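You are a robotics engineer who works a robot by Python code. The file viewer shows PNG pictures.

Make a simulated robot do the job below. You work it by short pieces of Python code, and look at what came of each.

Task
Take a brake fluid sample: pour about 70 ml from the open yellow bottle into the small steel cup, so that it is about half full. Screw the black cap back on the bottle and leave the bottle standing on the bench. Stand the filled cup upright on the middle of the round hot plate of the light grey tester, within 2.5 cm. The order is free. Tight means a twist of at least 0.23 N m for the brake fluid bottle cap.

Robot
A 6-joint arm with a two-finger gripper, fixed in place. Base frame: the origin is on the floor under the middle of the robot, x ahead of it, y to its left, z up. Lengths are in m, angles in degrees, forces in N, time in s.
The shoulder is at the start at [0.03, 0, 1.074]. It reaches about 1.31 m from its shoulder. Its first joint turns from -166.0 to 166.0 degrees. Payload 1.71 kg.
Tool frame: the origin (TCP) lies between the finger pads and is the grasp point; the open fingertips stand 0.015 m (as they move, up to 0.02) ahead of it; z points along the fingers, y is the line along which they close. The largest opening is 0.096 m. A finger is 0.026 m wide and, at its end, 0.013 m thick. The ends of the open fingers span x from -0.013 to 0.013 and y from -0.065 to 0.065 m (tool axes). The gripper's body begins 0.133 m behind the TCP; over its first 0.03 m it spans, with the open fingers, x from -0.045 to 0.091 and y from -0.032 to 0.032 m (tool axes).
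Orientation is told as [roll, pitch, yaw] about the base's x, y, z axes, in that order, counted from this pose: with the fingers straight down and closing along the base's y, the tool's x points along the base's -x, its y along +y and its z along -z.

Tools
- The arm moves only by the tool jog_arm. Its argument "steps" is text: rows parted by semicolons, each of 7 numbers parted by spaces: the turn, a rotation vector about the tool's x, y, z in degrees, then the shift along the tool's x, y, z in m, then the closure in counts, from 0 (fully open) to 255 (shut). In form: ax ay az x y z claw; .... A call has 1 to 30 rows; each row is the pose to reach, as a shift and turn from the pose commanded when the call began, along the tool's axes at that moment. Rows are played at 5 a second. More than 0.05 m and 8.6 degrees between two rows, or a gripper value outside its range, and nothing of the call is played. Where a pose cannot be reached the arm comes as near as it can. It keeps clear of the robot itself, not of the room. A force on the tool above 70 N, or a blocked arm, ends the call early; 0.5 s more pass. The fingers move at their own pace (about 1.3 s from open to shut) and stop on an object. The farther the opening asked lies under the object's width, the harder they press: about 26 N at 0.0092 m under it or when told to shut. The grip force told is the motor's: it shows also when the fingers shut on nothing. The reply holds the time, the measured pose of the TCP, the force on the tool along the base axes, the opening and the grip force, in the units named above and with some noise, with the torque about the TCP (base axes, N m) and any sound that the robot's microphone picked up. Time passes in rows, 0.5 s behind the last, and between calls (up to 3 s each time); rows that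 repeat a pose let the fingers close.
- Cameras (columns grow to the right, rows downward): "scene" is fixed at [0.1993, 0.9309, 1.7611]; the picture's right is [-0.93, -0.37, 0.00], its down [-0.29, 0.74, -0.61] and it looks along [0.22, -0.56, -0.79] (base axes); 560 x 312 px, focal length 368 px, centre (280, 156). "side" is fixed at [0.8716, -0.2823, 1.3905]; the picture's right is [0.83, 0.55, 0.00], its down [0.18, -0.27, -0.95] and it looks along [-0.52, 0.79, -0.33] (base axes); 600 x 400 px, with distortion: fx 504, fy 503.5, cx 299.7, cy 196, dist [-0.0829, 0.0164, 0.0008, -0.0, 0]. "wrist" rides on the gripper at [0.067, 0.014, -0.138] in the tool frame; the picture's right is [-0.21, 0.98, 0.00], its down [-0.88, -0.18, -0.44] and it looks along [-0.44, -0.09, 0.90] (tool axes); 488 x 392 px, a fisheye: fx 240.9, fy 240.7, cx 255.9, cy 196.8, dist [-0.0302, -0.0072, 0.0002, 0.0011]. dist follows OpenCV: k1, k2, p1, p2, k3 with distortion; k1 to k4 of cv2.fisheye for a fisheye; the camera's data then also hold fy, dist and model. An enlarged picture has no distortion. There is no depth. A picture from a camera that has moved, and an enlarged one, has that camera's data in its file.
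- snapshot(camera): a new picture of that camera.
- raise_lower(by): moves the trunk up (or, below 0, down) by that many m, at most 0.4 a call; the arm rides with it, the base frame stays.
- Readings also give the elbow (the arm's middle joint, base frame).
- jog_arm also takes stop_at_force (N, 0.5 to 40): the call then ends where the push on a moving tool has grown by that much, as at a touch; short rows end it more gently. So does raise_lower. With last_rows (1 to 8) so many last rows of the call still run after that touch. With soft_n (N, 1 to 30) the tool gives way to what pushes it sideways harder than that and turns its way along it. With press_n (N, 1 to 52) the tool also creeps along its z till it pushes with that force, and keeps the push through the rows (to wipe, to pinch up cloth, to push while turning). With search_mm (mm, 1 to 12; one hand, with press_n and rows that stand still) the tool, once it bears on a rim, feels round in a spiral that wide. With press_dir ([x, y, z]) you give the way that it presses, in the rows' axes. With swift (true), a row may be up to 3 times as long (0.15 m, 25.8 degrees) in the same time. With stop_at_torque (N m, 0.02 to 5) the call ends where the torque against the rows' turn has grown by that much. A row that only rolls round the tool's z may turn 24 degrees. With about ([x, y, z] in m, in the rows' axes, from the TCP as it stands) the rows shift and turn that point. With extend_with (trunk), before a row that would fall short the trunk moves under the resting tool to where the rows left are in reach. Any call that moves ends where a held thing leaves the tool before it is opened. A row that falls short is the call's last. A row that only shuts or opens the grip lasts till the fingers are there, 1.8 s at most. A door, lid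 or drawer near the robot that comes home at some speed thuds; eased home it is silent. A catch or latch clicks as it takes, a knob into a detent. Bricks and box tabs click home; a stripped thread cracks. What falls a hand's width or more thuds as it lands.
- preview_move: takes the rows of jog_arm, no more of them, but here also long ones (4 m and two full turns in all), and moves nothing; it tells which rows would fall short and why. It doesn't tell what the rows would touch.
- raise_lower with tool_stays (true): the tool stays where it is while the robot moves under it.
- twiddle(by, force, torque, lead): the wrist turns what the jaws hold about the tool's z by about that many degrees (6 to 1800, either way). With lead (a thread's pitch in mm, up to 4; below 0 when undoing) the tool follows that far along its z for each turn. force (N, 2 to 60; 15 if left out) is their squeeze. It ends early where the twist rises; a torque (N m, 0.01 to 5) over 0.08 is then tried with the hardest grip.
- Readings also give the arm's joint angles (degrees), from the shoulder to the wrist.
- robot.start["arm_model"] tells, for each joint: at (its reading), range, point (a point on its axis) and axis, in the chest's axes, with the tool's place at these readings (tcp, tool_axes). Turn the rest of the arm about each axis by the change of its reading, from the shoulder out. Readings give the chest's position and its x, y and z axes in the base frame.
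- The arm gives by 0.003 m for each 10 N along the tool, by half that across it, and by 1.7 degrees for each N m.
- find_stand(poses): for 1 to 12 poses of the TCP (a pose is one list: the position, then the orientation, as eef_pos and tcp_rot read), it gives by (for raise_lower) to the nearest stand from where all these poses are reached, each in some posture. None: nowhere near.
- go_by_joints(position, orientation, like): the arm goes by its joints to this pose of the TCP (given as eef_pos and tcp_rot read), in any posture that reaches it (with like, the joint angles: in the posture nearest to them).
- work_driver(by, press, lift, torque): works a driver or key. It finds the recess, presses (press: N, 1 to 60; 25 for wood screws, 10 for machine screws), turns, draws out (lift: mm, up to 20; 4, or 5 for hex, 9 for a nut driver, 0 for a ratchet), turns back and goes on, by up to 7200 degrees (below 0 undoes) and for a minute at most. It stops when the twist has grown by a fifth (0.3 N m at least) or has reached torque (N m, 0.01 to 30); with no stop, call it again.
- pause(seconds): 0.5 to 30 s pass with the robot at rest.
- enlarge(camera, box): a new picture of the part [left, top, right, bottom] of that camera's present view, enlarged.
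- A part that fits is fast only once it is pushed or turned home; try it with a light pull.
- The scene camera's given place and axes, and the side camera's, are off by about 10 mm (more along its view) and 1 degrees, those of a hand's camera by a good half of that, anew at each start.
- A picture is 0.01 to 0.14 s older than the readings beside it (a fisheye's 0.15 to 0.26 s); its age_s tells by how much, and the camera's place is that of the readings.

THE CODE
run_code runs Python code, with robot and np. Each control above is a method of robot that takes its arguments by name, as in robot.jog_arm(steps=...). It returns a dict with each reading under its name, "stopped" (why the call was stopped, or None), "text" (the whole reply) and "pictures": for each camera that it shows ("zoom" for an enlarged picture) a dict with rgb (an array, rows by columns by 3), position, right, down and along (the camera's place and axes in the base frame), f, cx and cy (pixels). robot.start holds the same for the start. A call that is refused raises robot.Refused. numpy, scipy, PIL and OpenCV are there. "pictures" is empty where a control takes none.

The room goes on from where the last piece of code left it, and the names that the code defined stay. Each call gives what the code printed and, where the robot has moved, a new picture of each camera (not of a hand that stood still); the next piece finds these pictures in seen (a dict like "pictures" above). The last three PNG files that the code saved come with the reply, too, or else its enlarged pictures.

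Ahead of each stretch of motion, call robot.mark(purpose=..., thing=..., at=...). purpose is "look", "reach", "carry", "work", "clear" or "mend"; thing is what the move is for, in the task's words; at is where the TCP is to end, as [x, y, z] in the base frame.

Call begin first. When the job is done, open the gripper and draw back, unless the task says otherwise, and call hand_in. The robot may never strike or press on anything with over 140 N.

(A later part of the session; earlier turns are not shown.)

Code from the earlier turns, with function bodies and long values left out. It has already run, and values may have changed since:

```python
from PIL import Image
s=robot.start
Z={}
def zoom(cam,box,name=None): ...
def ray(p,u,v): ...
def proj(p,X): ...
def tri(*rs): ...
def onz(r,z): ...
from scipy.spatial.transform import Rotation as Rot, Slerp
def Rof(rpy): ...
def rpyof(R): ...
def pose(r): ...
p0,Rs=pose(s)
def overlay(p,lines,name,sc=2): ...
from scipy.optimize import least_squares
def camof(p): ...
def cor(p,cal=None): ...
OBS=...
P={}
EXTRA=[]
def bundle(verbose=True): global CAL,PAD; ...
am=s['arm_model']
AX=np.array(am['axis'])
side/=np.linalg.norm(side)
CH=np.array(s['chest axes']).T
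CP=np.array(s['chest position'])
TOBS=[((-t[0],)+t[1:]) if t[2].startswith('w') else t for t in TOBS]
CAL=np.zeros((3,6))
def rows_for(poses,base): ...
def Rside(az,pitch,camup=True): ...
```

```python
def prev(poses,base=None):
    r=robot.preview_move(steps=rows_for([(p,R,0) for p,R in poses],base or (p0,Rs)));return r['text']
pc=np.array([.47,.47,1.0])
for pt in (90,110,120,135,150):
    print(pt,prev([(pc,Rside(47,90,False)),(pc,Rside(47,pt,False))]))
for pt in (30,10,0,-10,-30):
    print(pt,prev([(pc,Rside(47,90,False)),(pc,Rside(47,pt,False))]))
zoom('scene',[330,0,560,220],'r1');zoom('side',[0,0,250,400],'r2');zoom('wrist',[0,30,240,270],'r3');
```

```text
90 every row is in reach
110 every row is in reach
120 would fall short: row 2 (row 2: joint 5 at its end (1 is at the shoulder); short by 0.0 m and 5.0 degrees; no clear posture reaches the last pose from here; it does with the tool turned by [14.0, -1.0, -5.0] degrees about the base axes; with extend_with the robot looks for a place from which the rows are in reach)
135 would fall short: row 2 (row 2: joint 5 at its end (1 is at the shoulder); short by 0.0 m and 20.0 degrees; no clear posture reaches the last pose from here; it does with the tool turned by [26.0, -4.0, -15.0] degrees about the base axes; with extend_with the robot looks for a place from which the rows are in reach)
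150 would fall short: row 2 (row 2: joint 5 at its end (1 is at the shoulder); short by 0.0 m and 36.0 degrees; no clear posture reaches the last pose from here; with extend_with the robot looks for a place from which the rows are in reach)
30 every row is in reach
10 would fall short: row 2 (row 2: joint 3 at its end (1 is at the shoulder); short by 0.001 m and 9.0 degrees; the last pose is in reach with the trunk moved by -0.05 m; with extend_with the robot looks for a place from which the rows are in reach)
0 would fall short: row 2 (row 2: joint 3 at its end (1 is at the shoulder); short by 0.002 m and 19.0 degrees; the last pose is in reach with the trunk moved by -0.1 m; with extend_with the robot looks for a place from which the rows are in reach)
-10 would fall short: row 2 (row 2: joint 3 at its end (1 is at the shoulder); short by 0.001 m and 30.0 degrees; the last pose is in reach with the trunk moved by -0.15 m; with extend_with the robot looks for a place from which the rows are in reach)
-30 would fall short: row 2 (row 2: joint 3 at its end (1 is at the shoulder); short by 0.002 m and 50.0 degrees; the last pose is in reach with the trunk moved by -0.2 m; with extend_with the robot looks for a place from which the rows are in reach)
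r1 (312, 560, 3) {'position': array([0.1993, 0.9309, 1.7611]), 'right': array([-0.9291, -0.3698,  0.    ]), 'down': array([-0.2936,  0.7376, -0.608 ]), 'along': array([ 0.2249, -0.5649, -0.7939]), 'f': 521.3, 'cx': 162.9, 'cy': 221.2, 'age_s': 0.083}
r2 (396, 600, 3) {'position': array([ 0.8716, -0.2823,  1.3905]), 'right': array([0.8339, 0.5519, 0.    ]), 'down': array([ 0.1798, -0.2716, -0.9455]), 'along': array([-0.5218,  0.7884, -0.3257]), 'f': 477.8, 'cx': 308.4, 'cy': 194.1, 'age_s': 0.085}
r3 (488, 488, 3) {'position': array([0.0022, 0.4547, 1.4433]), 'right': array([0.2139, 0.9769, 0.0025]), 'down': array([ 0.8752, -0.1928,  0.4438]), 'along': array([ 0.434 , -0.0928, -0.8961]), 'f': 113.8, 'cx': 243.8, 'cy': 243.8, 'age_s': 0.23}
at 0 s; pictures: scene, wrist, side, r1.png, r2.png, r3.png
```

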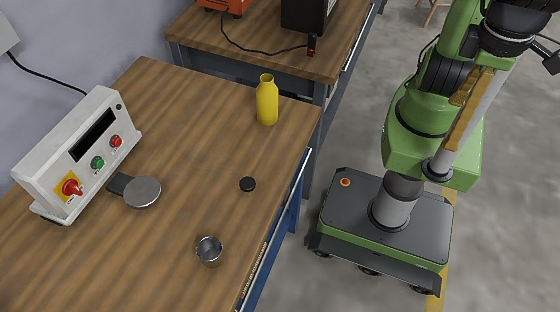

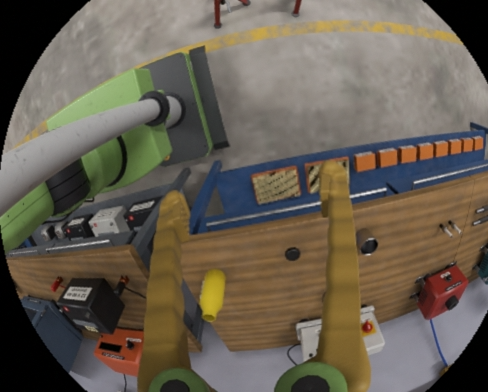

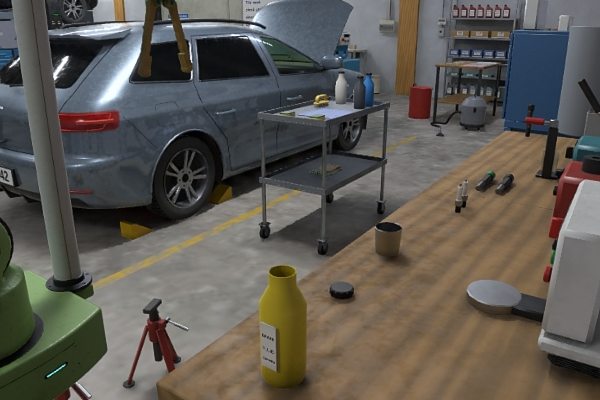

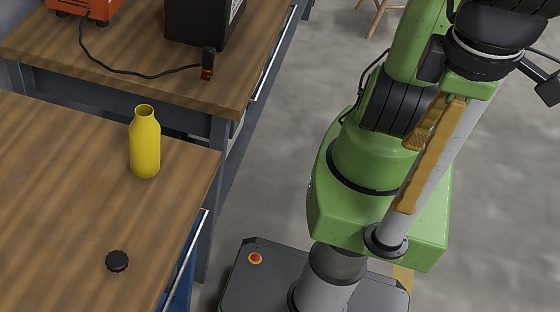

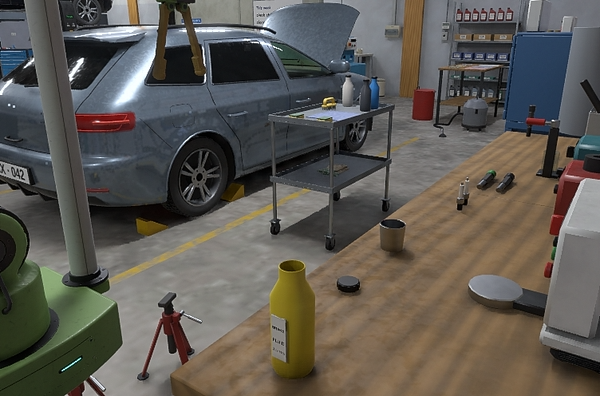

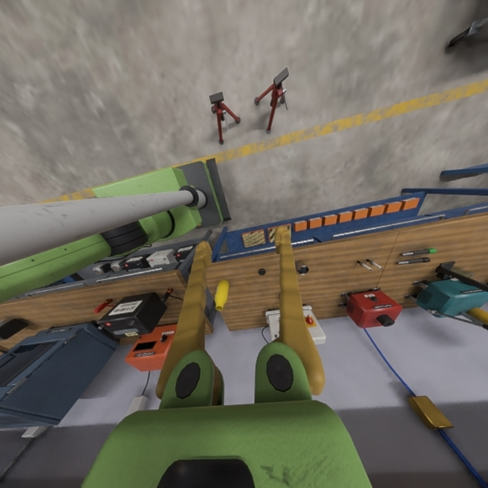

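```python
def sil(pic,u,v,c):
    o,d=ray(cor(Z[pic]),u,v)
    t=((c[:2]-o[:2])@d[:2])/(d[:2]@d[:2]);X=o+t*d
    return round(float(np.linalg.norm(X[:2]-c[:2])),4),round(float(X[2]),4)
def circ(c,r,n=64):
    a=np.linspace(0,2*np.pi,n+1);return np.array(c)+np.stack([r*np.cos(a),r*np.sin(a),0*a],1)
m=P['mouth']
for uv in [(239.5,46),(318.5,46),(241,82),(319,82),(214,133),(347.5,133),(220,325),(346,325)]: print(uv,sil('sb',*uv,m))
for uv in [(199,110),(380,118),(204,272),(358,282)]: print('cup',uv,sil('scup',*uv,P['cup']))
for uv in [(217,180),(378,185),(217,216),(377,222),(222,180),(372,185)]: print('cap',uv,sil('scap',*uv,P['cap']))
for uv in [(93,156),(387,200),(91,200)]: print('plate',uv,sil('splate',*uv,P['plate']))
zb=.903
def at(c,z): return np.array([c[0],c[1],z])
Lb=[circ(at(m,z),r) for z,r in [(m[2],.019),(1.052,.019),(1.026,.0327),(.915,.0327),(zb,.027)]]
Lc=[circ(at(P['cup'],z),r) for z,r in [(P['cup'][2],.0298),(zb,.026)]]+[circ(at(P['cap'],z),r) for z,r in [(P['cap'][2],.0195),(zb,.0215)]]
overlay(cor(Z['sb']),Lb,'o1');overlay(cor(Z['sc']),Lc,'o2');overlay(cor(Z['wb']),Lb,'o3')
```

```text
(239.5, 46) (0.0189, 1.073)
(318.5, 46) (0.0191, 1.0722)
(241, 82) (0.0185, 1.0535)
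(319, 82) (0.0193, 1.0527)
(214, 133) (0.0323, 1.0264)
(347.5, 133) (0.0332, 1.0248)
(220, 325) (0.0323, 0.9133)
(346, 325) (0.0329, 0.9113)
cup (199, 110) (0.0299, 0.9608)
cup (380, 118) (0.0299, 0.9625)
cup (204, 272) (0.0253, 0.9012)
cup (358, 282) (0.0264, 0.902)
cap (217, 180) (0.0231, 0.9165)
cap (378, 185) (0.023, 0.9173)
cap (217, 216) (0.0229, 0.9048)
cap (377, 222) (0.0231, 0.9053)
cap (222, 180) (0.0216, 0.9166)
cap (372, 185) (0.0213, 0.9172)
plate (93, 156) (0.0496, 0.9166)
plate (387, 200) (0.0486, 0.9218)
plate (91, 200) (0.0485, 0.8985)
at 0 s; pictures: o1.png, o2.png, o3.png
```

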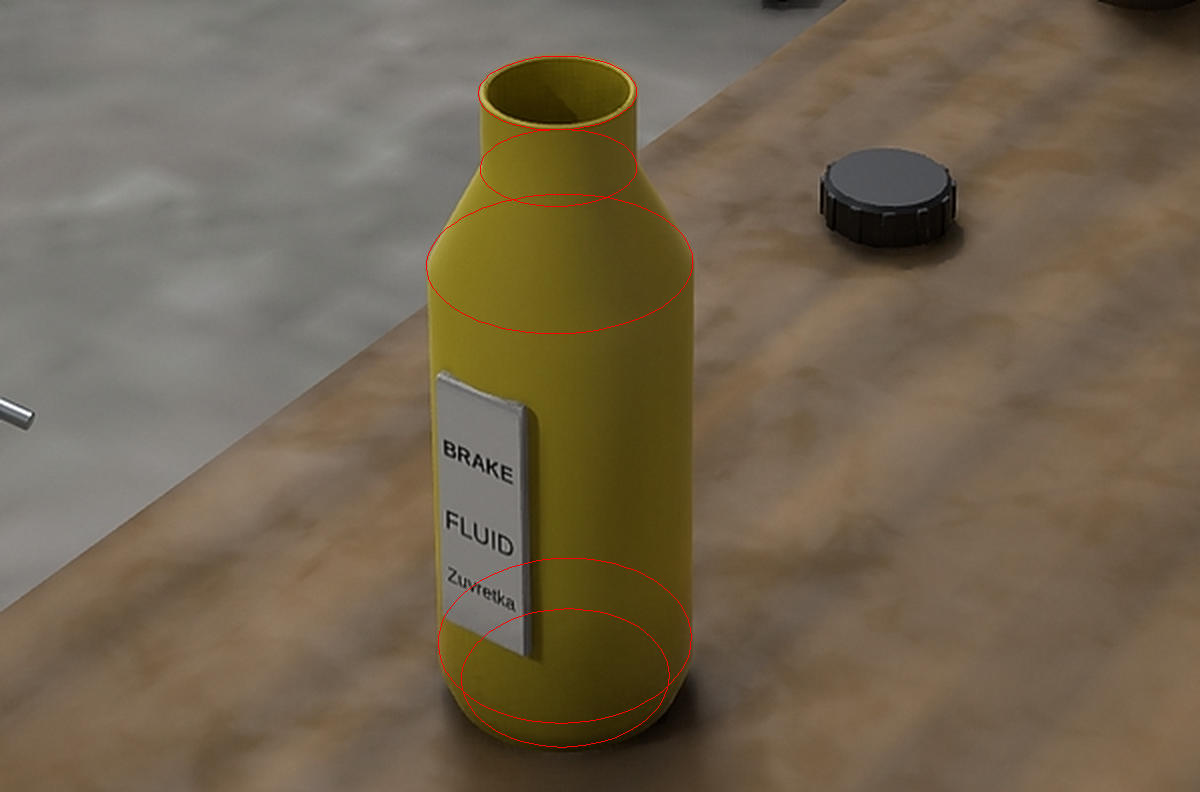

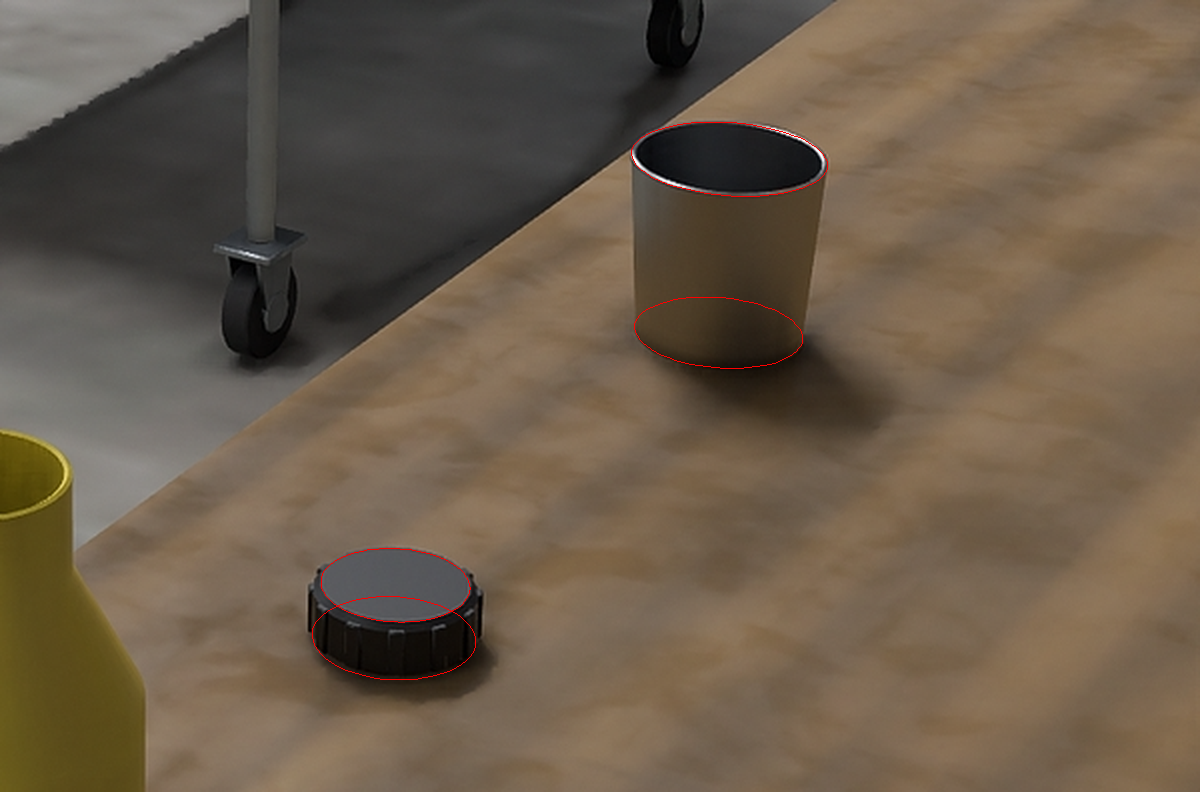

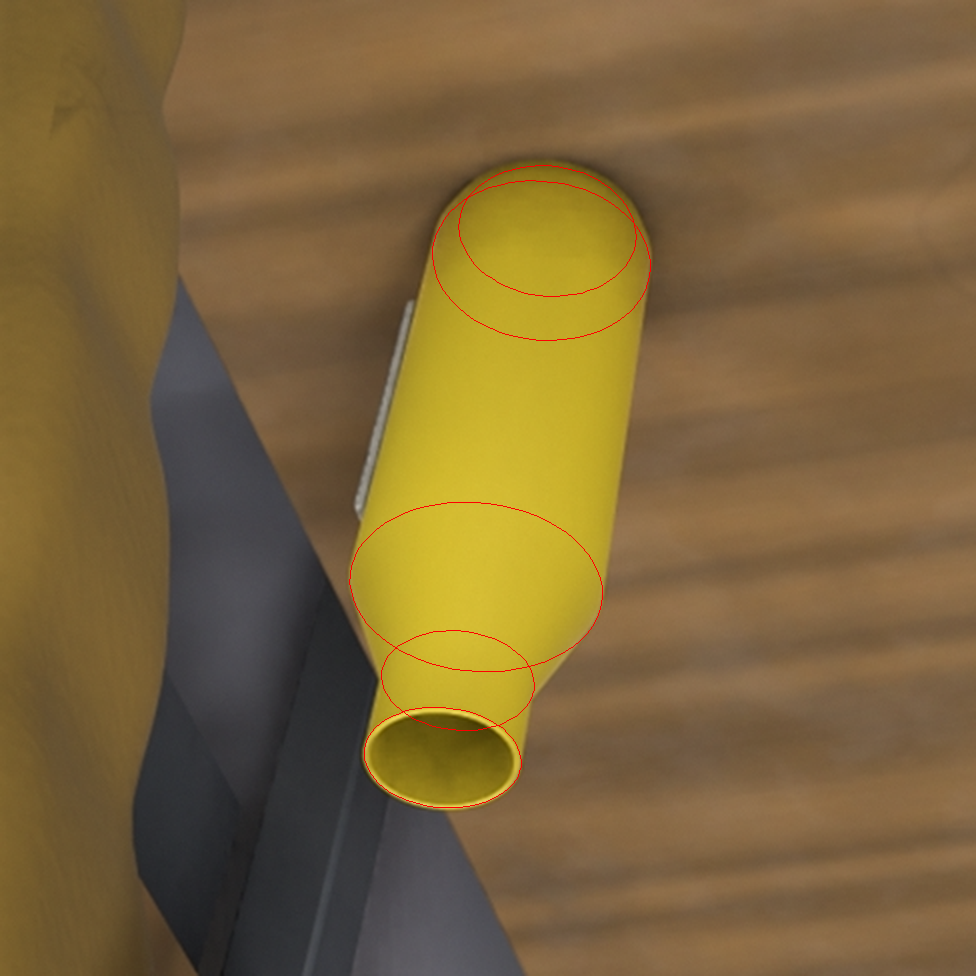

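```python
SH=np.array([.03,0,1.074])
def ik(p,R):
    w=p-.252*R[:,2]-SH
    az=np.arctan2(w[1],w[0]);r=np.hypot(w[0],w[1])-.1;z=w[2];d=np.hypot(r,z)
    a=np.arccos(np.clip((.25+d*d-.461**2)/d,-1,1));j2=np.arctan2(r,z)-a
    j4=np.arctan2(r-.5*np.sin(j2),z-.5*np.cos(j2))
    er=np.array([np.cos(az),np.sin(az),0]);el=np.array([-np.sin(az),np.cos(az),0]);ez=np.array([0,0,1.])
    F=np.stack([-ez,el,er],1)
    e=Rot.from_matrix(F.T@R).as_euler('ZYZ',degrees=True)
    return np.array([-np.degrees(az),np.degrees(j2),0,np.degrees(j4),*e])
print(ik(p0,Rs))
def unit(az): return np.array([np.cos(np.radians(az)),np.sin(np.radians(az)),0])
EZ=np.array([0,0,1.])
def Rz(a): return Rot.from_euler('z',a,degrees=True).as_matrix()
AZG=-45;PIT=20
Rg=Rside(AZG,PIT,False)
pg=at(m,.902+.082)+.006*Rg[:,2]
ppre=pg-.10*Rg[:,2]
print(ik(ppre,Rg),ik(pg,Rg))
# bottle frame: x = approach direction, y = pour direction, z = up, origin = mouth centre
Rb_t=Rz(AZG).T@Rg; pb_t=Rz(AZG).T@(pg-m)
def pourpose(lip,az,tilt):
    B=Rz(az)@Rot.from_euler('x',-tilt,degrees=True).as_matrix()
    mouth=lip-B@np.array([0,.018,0])
    return mouth+B@pb_t,B@Rb_t
for az in (0,15,30):
  for t in (0,30,60,75,90,100):
    lip=P['cup']+[0,-.005,0];lip[2]=max(.902+.02+.17*np.cos(np.radians(t))+.015*np.sin(np.radians(t)),.985)
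    p,R=pourpose(lip,az,t);print(az,t,p,np.round(ik(p,R)))
print(tri(ray(cor(s['pictures']['side']),68,283),ray(cor(s['pictures']['scene']),437,168)))
# bottle volume below the lip versus tilt
hs=np.array([.003,.013,.124,.150,.170]);rs=np.array([.0255,.0312,.0312,.0175,.0175])
def vol(t,dz=0):
    t=np.radians(t);h=np.linspace(.003,.17,800);r=np.interp(h,hs,rs)
    y0=(rs[-1]*np.sin(t)+(h-.17)*np.cos(t)-dz)/np.sin(t)
    q=np.clip(y0/r,-1,1);return float(np.sum(r*r*(np.arccos(q)-q*np.sqrt(1-q*q)))*(h[1]-h[0])*1e6)
print({t:round(vol(t)) for t in (1,30,40,50,55,60,65,70,75,80,85,90,95)})
```

```text
[-84.8226 -13.8368   0.      90.2228   0.1163  89.809   85.2226]
[-60.488   26.4199   0.     155.4843 -69.3092 104.5327  95.4139] [-49.9894  30.2807   0.     161.6844 -69.93    94.6878  91.7103]
0 0 [0.4674 0.6653 1.0017] [-73.  40.   0. 143. -69.  74.  84.]
0 30 [0.4674 0.6225 1.0075] [-73.  40.   0. 144. -73.  84.  57.]
0 60 [0.4674 0.596  0.9904] [-73.  45.   0. 148. -80.  91.  29.]
0 75 [0.4674 0.5913 0.979 ] [-73.  49.   0. 151. -85.  93.  14.]
0 90 [0.4674 0.5929 1.003 ] [-74.  49.   0. 150. -90.  94.   0.]
0 100 [0.4674 0.5974 1.0184] [-74.  49.   0. 150. -93.  93. -10.]
15 0 [0.4718 0.6673 1.0017] [-71.  36.   0. 148. -66.  58.  77.]
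15 30 [0.4829 0.626  1.0075] [-71.  37.   0. 148. -71.  67.  51.]
15 60 [0.4898 0.6005 0.9904] [-71.  42.   0. 153. -80.  74.  26.]
15 75 [0.491  0.5959 0.979 ] [-71.  46.   0. 156. -85.  76.  13.]
15 90 [0.4906 0.5975 1.003 ] [-71.  46.   0. 155. -90.  76.   0.]
15 100 [0.4894 0.6018 1.0184] [-71.  46.   0. 155. -94.  76.  -9.]
30 0 [0.4756 0.6705 1.0017] [-66.  34.   0. 151. -59.  41.  65.]
30 30 [0.497  0.6335 1.0075] [-66.  34.   0. 151. -67.  49.  43.]
30 60 [0.5102 0.6105 0.9904] [-67.  40.   0. 157. -78.  55.  21.]
30 75 [0.5126 0.6065 0.979 ] [-67.  44.   0. 160. -84.  57.  11.]
30 90 [0.5118 0.6078 1.003 ] [-68.  44.   0. 159. -90.  58.  -0.]
30 100 [0.5095 0.6117 1.0184] [-68.  44.   0. 159. -94.  58.  -7.]
(array([-0.0128,  0.2063,  0.8969]), [0.00010509893950720402, 0.00010509893950717998])
{1: 434, 30: 424, 40: 419, 50: 406, 55: 395, 60: 380, 65: 358, 70: 326, 75: 273, 80: 203, 85: 130, 90: 64, 95: 16}
at 0 s; pictures: none, as the robot has not moved
```

```python
CMD=[p0.copy(),Rs.copy(),0]
LOG=[]
def show(r):
    print(r['text'].split('\nelbow')[0].replace('\n',' | '),'| stopped:',r['stopped'], '| chest',r.get('chest position'))
def play(poses,base=None,quiet=False,**kw):
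    global CMD,last
    r=robot.jog_arm(steps=rows_for(poses,base or CMD[:2]),**kw)
    last=r;LOG.append(r)
    CMD=[np.array(poses[-1][0]),np.array(poses[-1][1]),poses[-1][2]]
    p,R=pose(r)
    if not quiet:
        show(r);print('meas-cmd',p-CMD[0],Rot.from_matrix(R@CMD[1].T).as_rotvec(degrees=True))
    return r
def ease(n):
    t=np.arange(1,n+1)/n;return (1-np.cos(np.pi*t))/2
def line(p,R,n,c=None,via=None,frm=None):
    a,Ra,ca=frm or CMD;c=ca if c is None else c
    sl=Slerp([0,1],Rot.from_matrix([Ra,R]));out=[]
    for u in ease(n):
        pts=[a]+list(via or [])+[p]
        while len(pts)>1: pts=[(1-u)*np.array(x)+u*np.array(y) for x,y in zip(pts[:-1],pts[1:])]
        out.append((pts[0],sl(min(u,1)).as_matrix(),ca+(c-ca)*u))
    return out
def check(path):
    q=[CMD]+list(path)
    print('max step',max(np.linalg.norm(a[0]-b[0]) for a,b in zip(q[:-1],q[1:])),max(np.degrees(Rot.from_matrix(a[1].T@b[1]).magnitude()) for a,b in zip(q[:-1],q[1:])))
    J=np.array([ik(a[0],a[1]) for a in path]);print(J.min(0).round(),J.max(0).round())
    t=robot.preview_move(steps=rows_for(path,CMD[:2]))['text'];print(t);return t.startswith('every')
path=line(ppre,Rg,20,via=[ppre-.15*Rg[:,2]+[0,0,.06]])
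if check(path):
    robot.mark(purpose='reach',thing='yellow bottle',at=pg.tolist())
    r=play(path);print(r['text'])
```

```text
max step 0.041469657066921975 6.381861716899309
[-85. -14.   0.  91. -69.  90.  85.] [-60.  26.   0. 155.  -0. 105.  95.]
every row is in reach
clock: 5.2 | eef_pos: [0.4496, 0.2776, 1.0172] | tcp_rot: [0.6, -70.1, -45.6] | force: [0.0, -0.2, -0.1] | torque: [-0.04, 0.01, 0.01] | grip_width: 0.0964 | gripper_force: 0.0 | joint angles: [-62.2, 25.1, 0.0, 155.4, -70.0, 106.1, 96.6] | stopped: None | chest [0.0171, 0.0001, 1.0737]
meas-cmd [-0.0009 -0.0021  0.0011] [ 0.0729 -0.2159 -0.036 ]
clock: 5.2
eef_pos: [0.4496, 0.2776, 1.0172]
tcp_rot: [0.6, -70.1, -45.6]
force: [0.0, -0.2, -0.1]
torque: [-0.04, 0.01, 0.01]
grip_width: 0.0964
gripper_force: 0.0
joint angles: [-62.2, 25.1, 0.0, 155.4, -70.0, 106.1, 96.6]
elbow: [0.1282, 0.1875, 1.5281]
joints allow a turn about the tool's z of: [70.0, -260.0]
trunk travel left (down, up): [-0.241, 0.149]
chest position: [0.0171, 0.0001, 1.0737]
chest axes: [[0.9999, 0.0, -0.0157], [0.0, 1.0, -0.0001], [0.0157, 0.0001, 0.9999]]
at 5 s; pictures: scene, wrist, side
```

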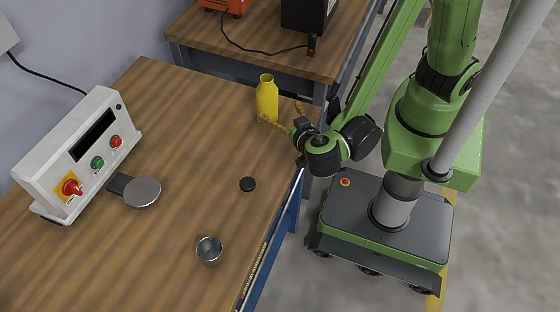

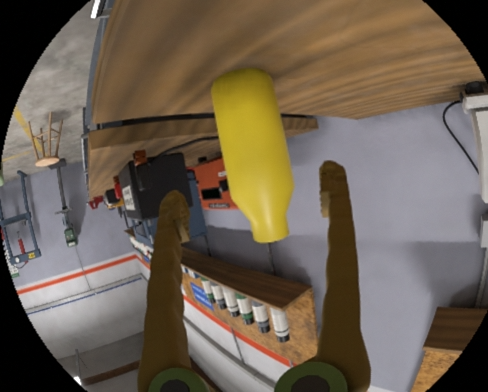

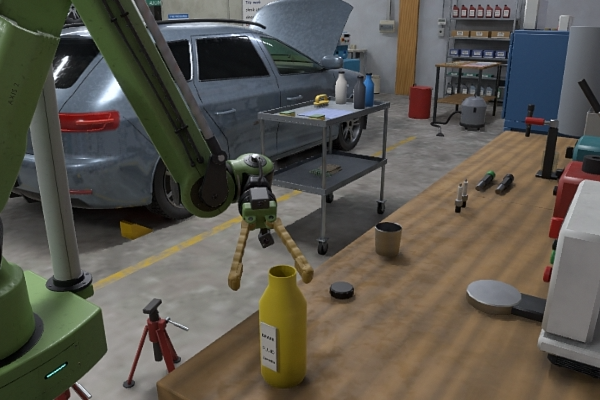

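```python
r=robot.pause(seconds=2);show(r);print(r['force'],r['torque']);base0=r
p1=(pose(r)[0]+pose(last)[0])/2;R1=Rot.from_matrix([pose(r)[1],pose(last)[1]]).mean().as_matrix()
def zoom(cam,box,name):
    p=robot.enlarge(camera=cam,box=[int(round(b)) for b in box])['pictures']['zoom'];Z[name]=p
    Image.fromarray(p['rgb']).save(name+'.png');return p
def big(name,sc=2):
    a=Z[name]['rgb'];Image.fromarray(a).resize((a.shape[1]*sc,a.shape[0]*sc),Image.LANCZOS).save(name+'.png')
def padpts(p,R): return [[p+R@(PAD*[a,b,1])] for a in (1,-1) for b in (1,-1)]
zoom('side',[222,240,318,300],'s1');zoom('scene',[252,92,312,128],'c1');zoom('wrist',[225,190,305,260],'w1')
for n in ('s1','c1','w1'): overlay(cor(Z[n]),padpts(p1,R1)+[[m]],n)
```

```text
clock: 7.2 | eef_pos: [0.4495, 0.2776, 1.0173] | tcp_rot: [0.6, -70.1, -45.6] | force: [-0.2, 0.4, -0.5] | mean force: [0.1, -0.02, 0.11] | torque: [-0.01, 0.01, -0.01] | grip_width: 0.0964 | gripper_force: 0.1 | joint angles: [-62.2, 25.1, 0.0, 155.4, -70.0, 106.1, 96.6] | stopped: None | chest [0.017, 0.0001, 1.0737]
[-0.2, 0.4, -0.5] [-0.01, 0.01, -0.01]
at 7 s; pictures: scene, wrist, side, s1.png, c1.png, w1.png
```

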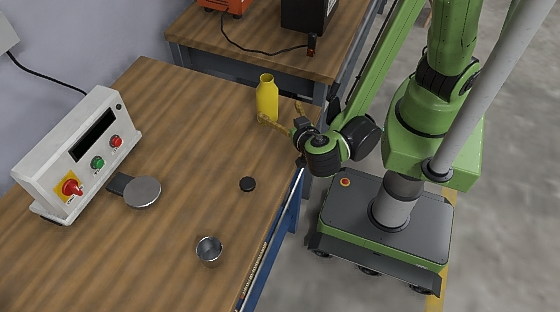

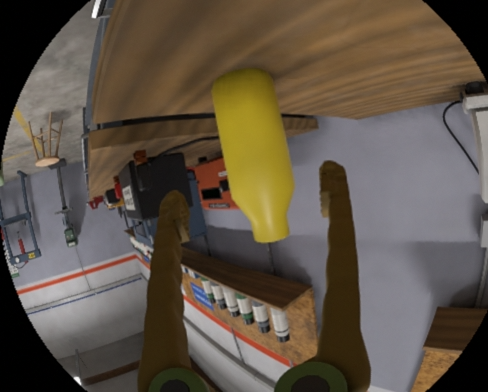

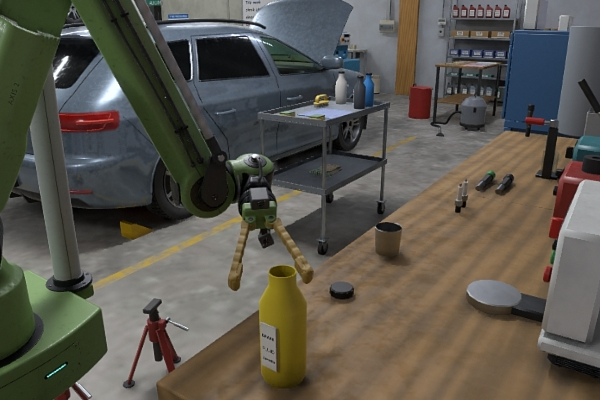

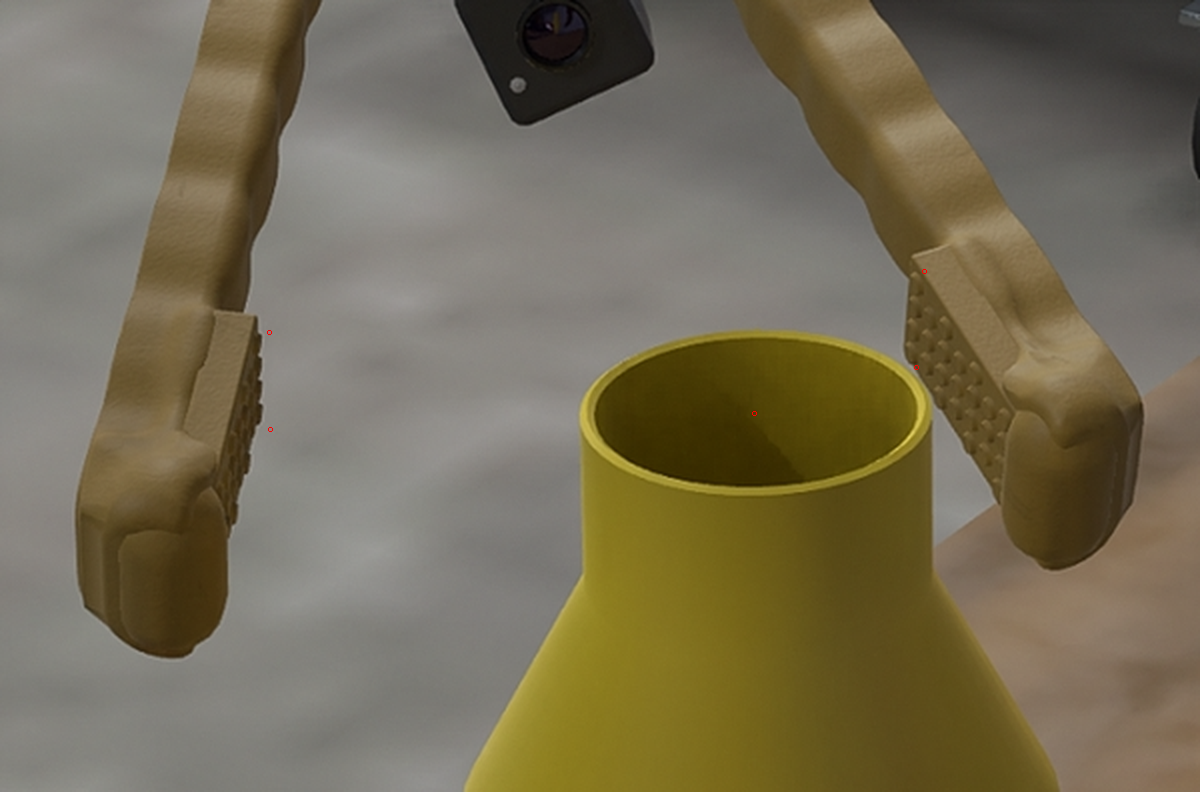

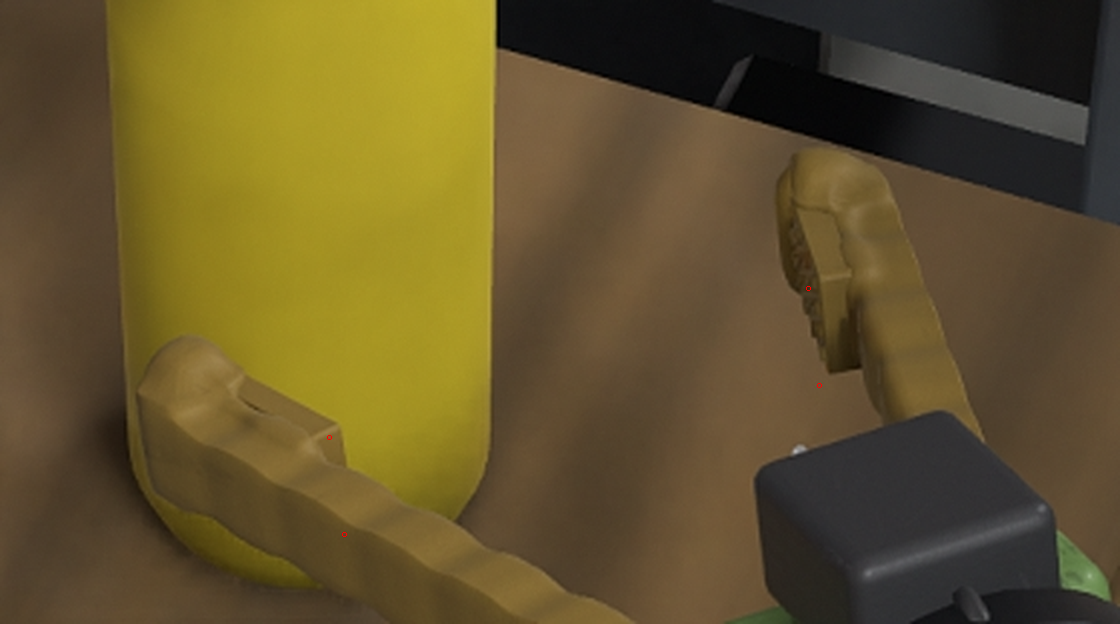

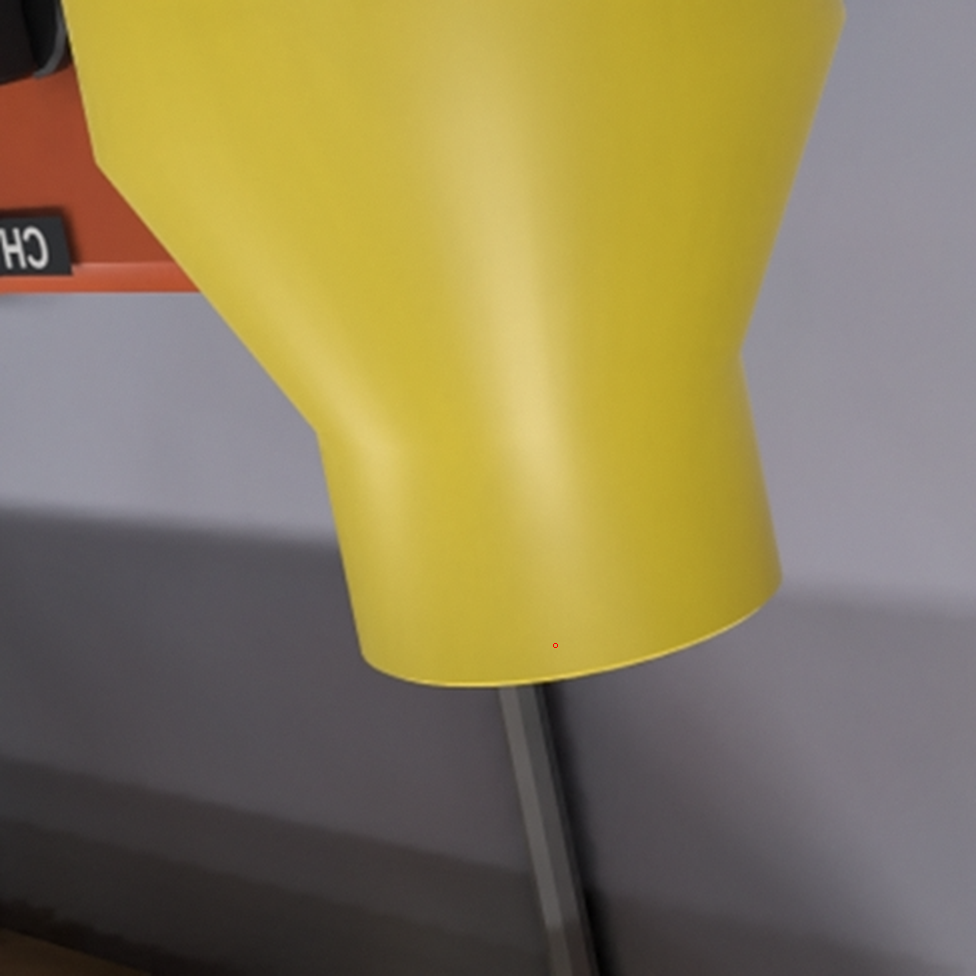

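```python
TOBS+=[(a,b,n,u/2,v/2,(p1,R1)) for a,b,n,u,v in [(-1,1,'s1',913,257),(1,1,'s1',906,353),(-1,-1,'s1',257,316),(-1,1,'c1',339,428),(-1,-1,'c1',818,276),(1,-1,'c1',829,373)]]
OBS+=[('mouth','w1',571/2,609.5/2),('mouth','s1',756/2,411/2)]
bundle()
m=P['mouth'];zb=m[2]-.170
zoom('wrist',[165,55,345,255],'w1b')
def bottle_lines(mouth,B=np.eye(3)): return [mouth+circ([0,0,z],r)@B.T for z,r in [(0,.019),(-.02,.019),(-.0465,.0327),(-.158,.0327),(-.17,.027)]]
overlay(cor(Z['w1b']),bottle_lines(m),'w1b')
```

```text
cap [0.4713 0.4684 0.9156] [0.0019 0.0014 0.0012]
corner [0.3732 0.1012 0.8969] [0.002  0.0021 0.0017]
cup [0.4641 0.69   0.9591] [0.0021 0.0013 0.0017]
mouth [0.5158 0.2166 1.0696] [0.0012 0.0015 0.0005]
plate [0.7214 0.5986 0.9196] [0.0024 0.0017 0.0013]
cal deg [[-0.7385  0.4555 -0.0562]
 [ 0.0579 -0.1653 -0.1173]
 [-0.2637  0.1851  0.128 ]] [[-0.0006  0.007  -0.0137]
 [ 0.0037  0.0032  0.0088]
 [ 0.0024 -0.0024 -0.0037]] pad [ 0.0087  0.0414 -0.0218] [0.0002 0.0002 0.0018] cost 5.350554585030024 [-1.1  0.7 -0.1 -0.1  1.  -1.1  0.1 -0.2 -0.2  0.5  0.5  0.7 -0.7  0.5  0.3  0.6 -0.6 -0.6  0.1 -0.1 -0.4  0.   0.3 -0.3 -0.3  0.1 -0.2 -0.   0.2
  0.1  0.4 -0.1  0.4  0.2 -0.4  0.2  0.  -0.   0.   0.   0.3 -0.1  0.3  0.1 -0.5  0.7 -0.1  0.4 -0.4 -0.2  0.2  0.1  0.3 -0.   0.   0.  -0.   0.1
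 -0.1  0.1  0.1 -0.4 -0.   0.1  0.5 -0.5 -0.1 -0.1 -0.3 -0.2 -0.  -0.1 -0.2 -0.5  0.2  0.3  0.1  0.1]
at 7 s; pictures: w1b.png
```

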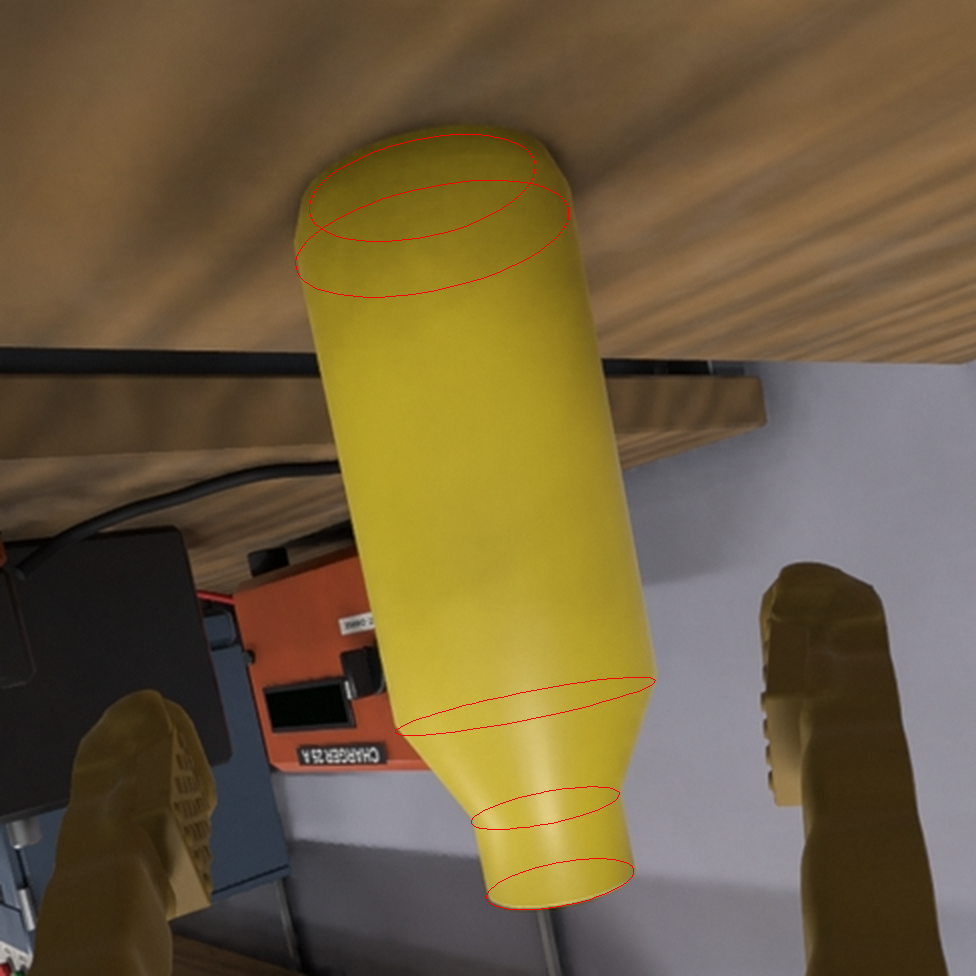

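```python
zb=.899
CMD=[p1.copy(),R1.copy(),0]
pg=at(m,zb+.083)+.003*Rg[:,2]
path=line(pg,Rg,8)+[(pg,Rg,140)]
if check(path):
    r=play(path)
zoom('wrist',[130,20,400,330],'w2')
overlay(cor(Z['w2']),bottle_lines(m),'w2')
zoom('side',[220,255,360,395],'s2')
overlay(cor(Z['s2']),bottle_lines(m),'s2')
```

```text
max step 0.019075007617171544 0.044135703907027764
[-60.  26.   0. 156. -70.  95.  92.] [-50.  31.   0. 162. -69. 104.  95.]
every row is in reach
clock: 10.3 | eef_pos: [0.5177, 0.2148, 0.9799] | tcp_rot: [-0.6, -70.1, -44.6] | force: [-0.2, -1.0, -0.4] | torque: [-0.1, 0.06, 0.05] | grip_width: 0.0687 | gripper_force: 26.0 | joint angles: [-51.6, 29.3, 0.0, 161.6, -70.6, 96.2, 92.6] | stopped: None | chest [0.0171, 0.0001, 1.0737]
meas-cmd [-0.0001  0.0002 -0.0011] [-0.2157  0.0733 -0.164 ]
at 10 s; pictures: scene, wrist, side, w2.png, s2.png
```

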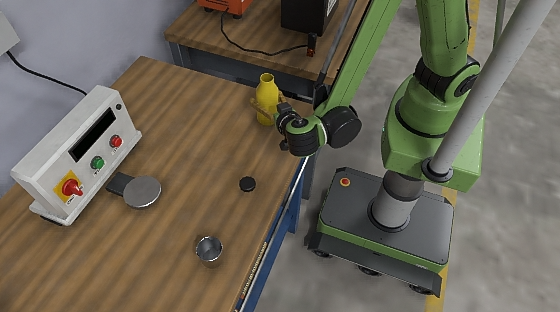

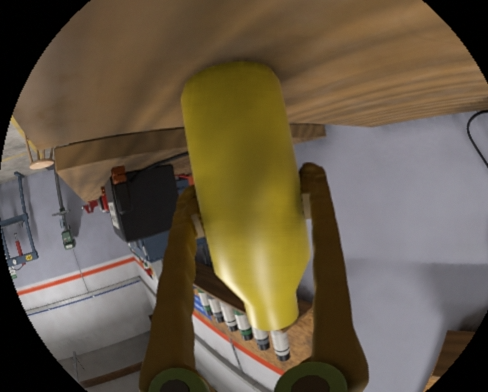

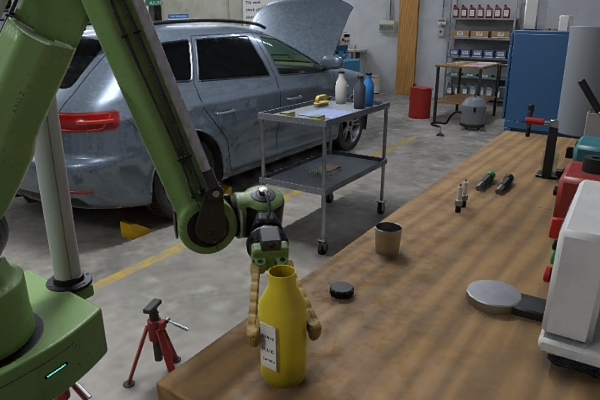

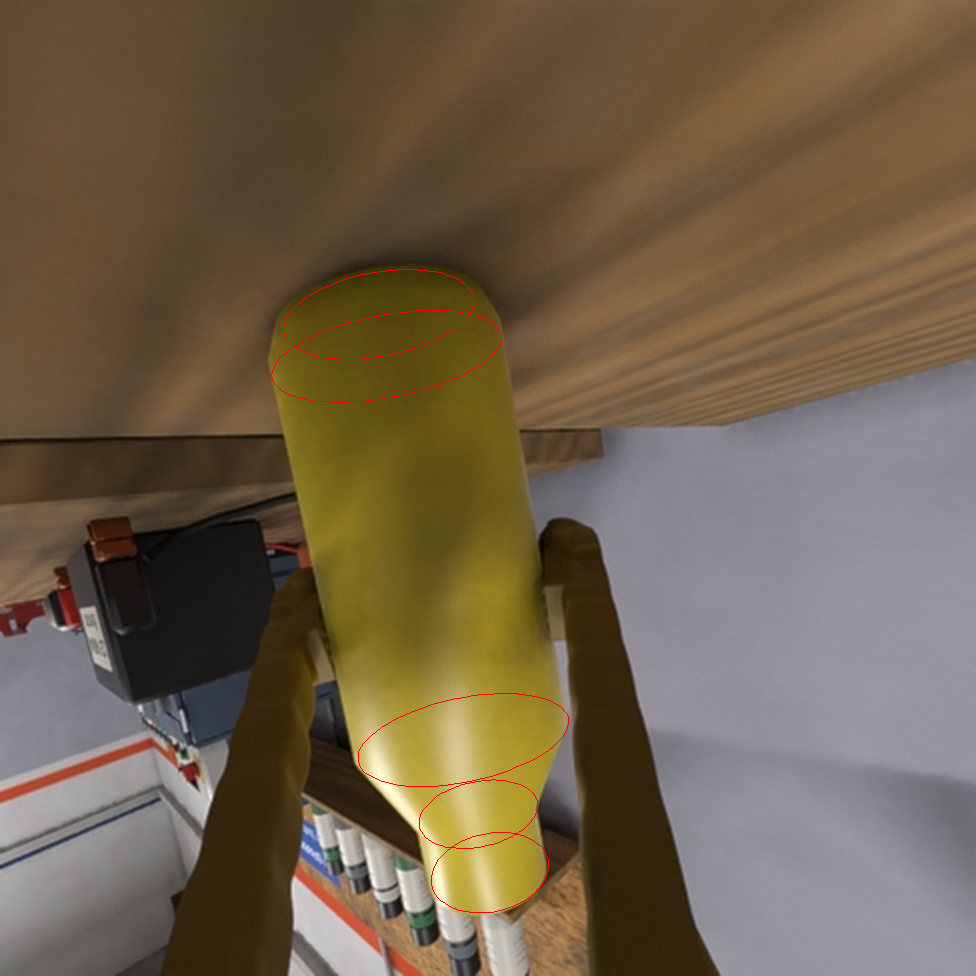

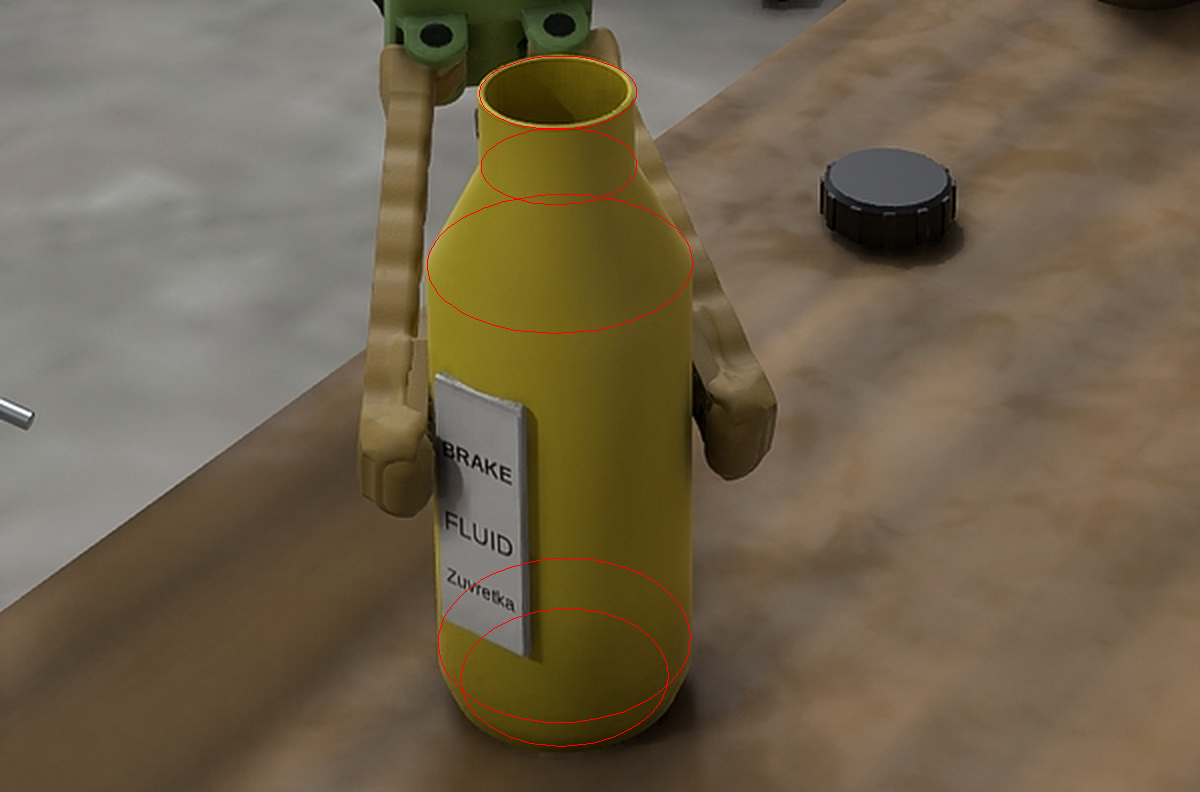

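```python
pgm,Rgm=pose(last)
Rb_t=Rz(AZG).T@Rgm; pb_t=Rz(AZG).T@(pgm-m)
AZP=8;cup=P['cup'].copy();dirp=unit(AZP+90)
def Bof(t,az=AZP): return Rz(az)@Rot.from_euler('x',-t,degrees=True).as_matrix()
def bottle_of(p,R):
    B=R@Rb_t.T;return p-B@pb_t,B
def surf(p,R):
    mo,B=bottle_of(p,R)
    h=np.linspace(0,-.171,60);rr=np.interp(-h,[0,.02,.0465,.16,.171],[.019,.019,.0327,.0327,.028])
    return np.concatenate([mo+circ([0,0,z],q,32)@B.T for z,q in zip(h,rr)])
def clear(p,R):
    S=surf(p,R);o=[S[:,2].min()-zb]
    for c,rr in ((cup,.03),(P['cap'],.023)):
        o.append(np.hypot(np.maximum(np.linalg.norm(S[:,:2]-c[:2],axis=1)-rr,0),np.maximum(S[:,2]-c[2],0)).min())
    return np.array(o)
pA=at(cup-.105*dirp,1.03);RA=Bof(25)@Rb_t
path=line(pA,RA,20,via=[pg+[0,0,.09],pA-.12*dirp+[0,0,.01]])
for a in path[::2]+path[-1:]: print(a[0],clear(a[0],a[1]))
if check(path):
    robot.mark(purpose='carry',thing='yellow bottle',at=pA.tolist())
    r=play(path)
    r=robot.pause(seconds=3);show(r);w0=r
    for cam,box,n in (('wrist',[130,20,400,330],'w3'),('scene',[160,160,290,280],'c3'),('side',[300,160,430,290],'s3')):
        zoom(cam,box,n);overlay(cor(Z[n]),bottle_lines(*bottle_of(*pose(r)))+[circ(cup,.03)],n)
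```

```text
[0.5178 0.2147 0.9826] [0.0023 0.4137 0.2   ]
[0.5176 0.2168 0.9946] [0.0138 0.4122 0.1996]
[0.5165 0.2297 1.0132] [0.0313 0.4012 0.1911]
[0.5134 0.2633 1.0305] [0.0474 0.3709 0.1655]
[0.508  0.3205 1.0409] [0.0568 0.3175 0.1193]
[0.5008 0.3933 1.0432] [0.0584 0.2479 0.0642]
[0.4931 0.4667 1.04  ] [0.055  0.1775 0.0384]
[0.4864 0.5264 1.0353] [0.0504 0.1208 0.0429]
[0.4815 0.5655 1.0318] [0.0471 0.0841 0.0542]
[0.4791 0.5838 1.0302] [0.0457 0.0673 0.0617]
[0.4787 0.586  1.03  ] [0.0455 0.0653 0.0628]
max step 0.03784365826819909 4.549678773635849
[-70.  24.   0. 147. -74.  72.  58.] [-50.  33.   0. 162. -70.  94.  91.]
every row is in reach
clock: 14.7 | eef_pos: [0.4797, 0.587, 1.0304] | tcp_rot: [-54.2, -58.4, 57.5] | force: [0.3, 0.1, -3.4] | torque: [0.05, 0.0, -0.03] | grip_width: 0.0687 | gripper_force: 25.8 | joint angles: [-71.9, 32.2, 0.0, 146.5, -72.2, 73.6, 58.2] | stopped: None | chest [0.0171, 0.0004, 1.0737]
meas-cmd [0.001  0.001  0.0004] [ 0.0575 -0.0196 -0.0486]
clock: 17.7 | eef_pos: [0.4795, 0.5858, 1.0297] | tcp_rot: [-54.0, -58.3, 57.4] | force: [0.2, 0.4, -2.9] | mean force: [0.0, -0.21, -3.17] | torque: [0.06, -0.02, 0.03] | grip_width: 0.0687 | gripper_force: 26.4 | joint angles: [-71.9, 32.2, 0.0, 146.5, -72.1, 73.6, 58.2] | stopped: None | chest [0.0171, 0.0002, 1.0737]
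at 18 s; pictures: scene, wrist, side, w3.png, c3.png, s3.png
```

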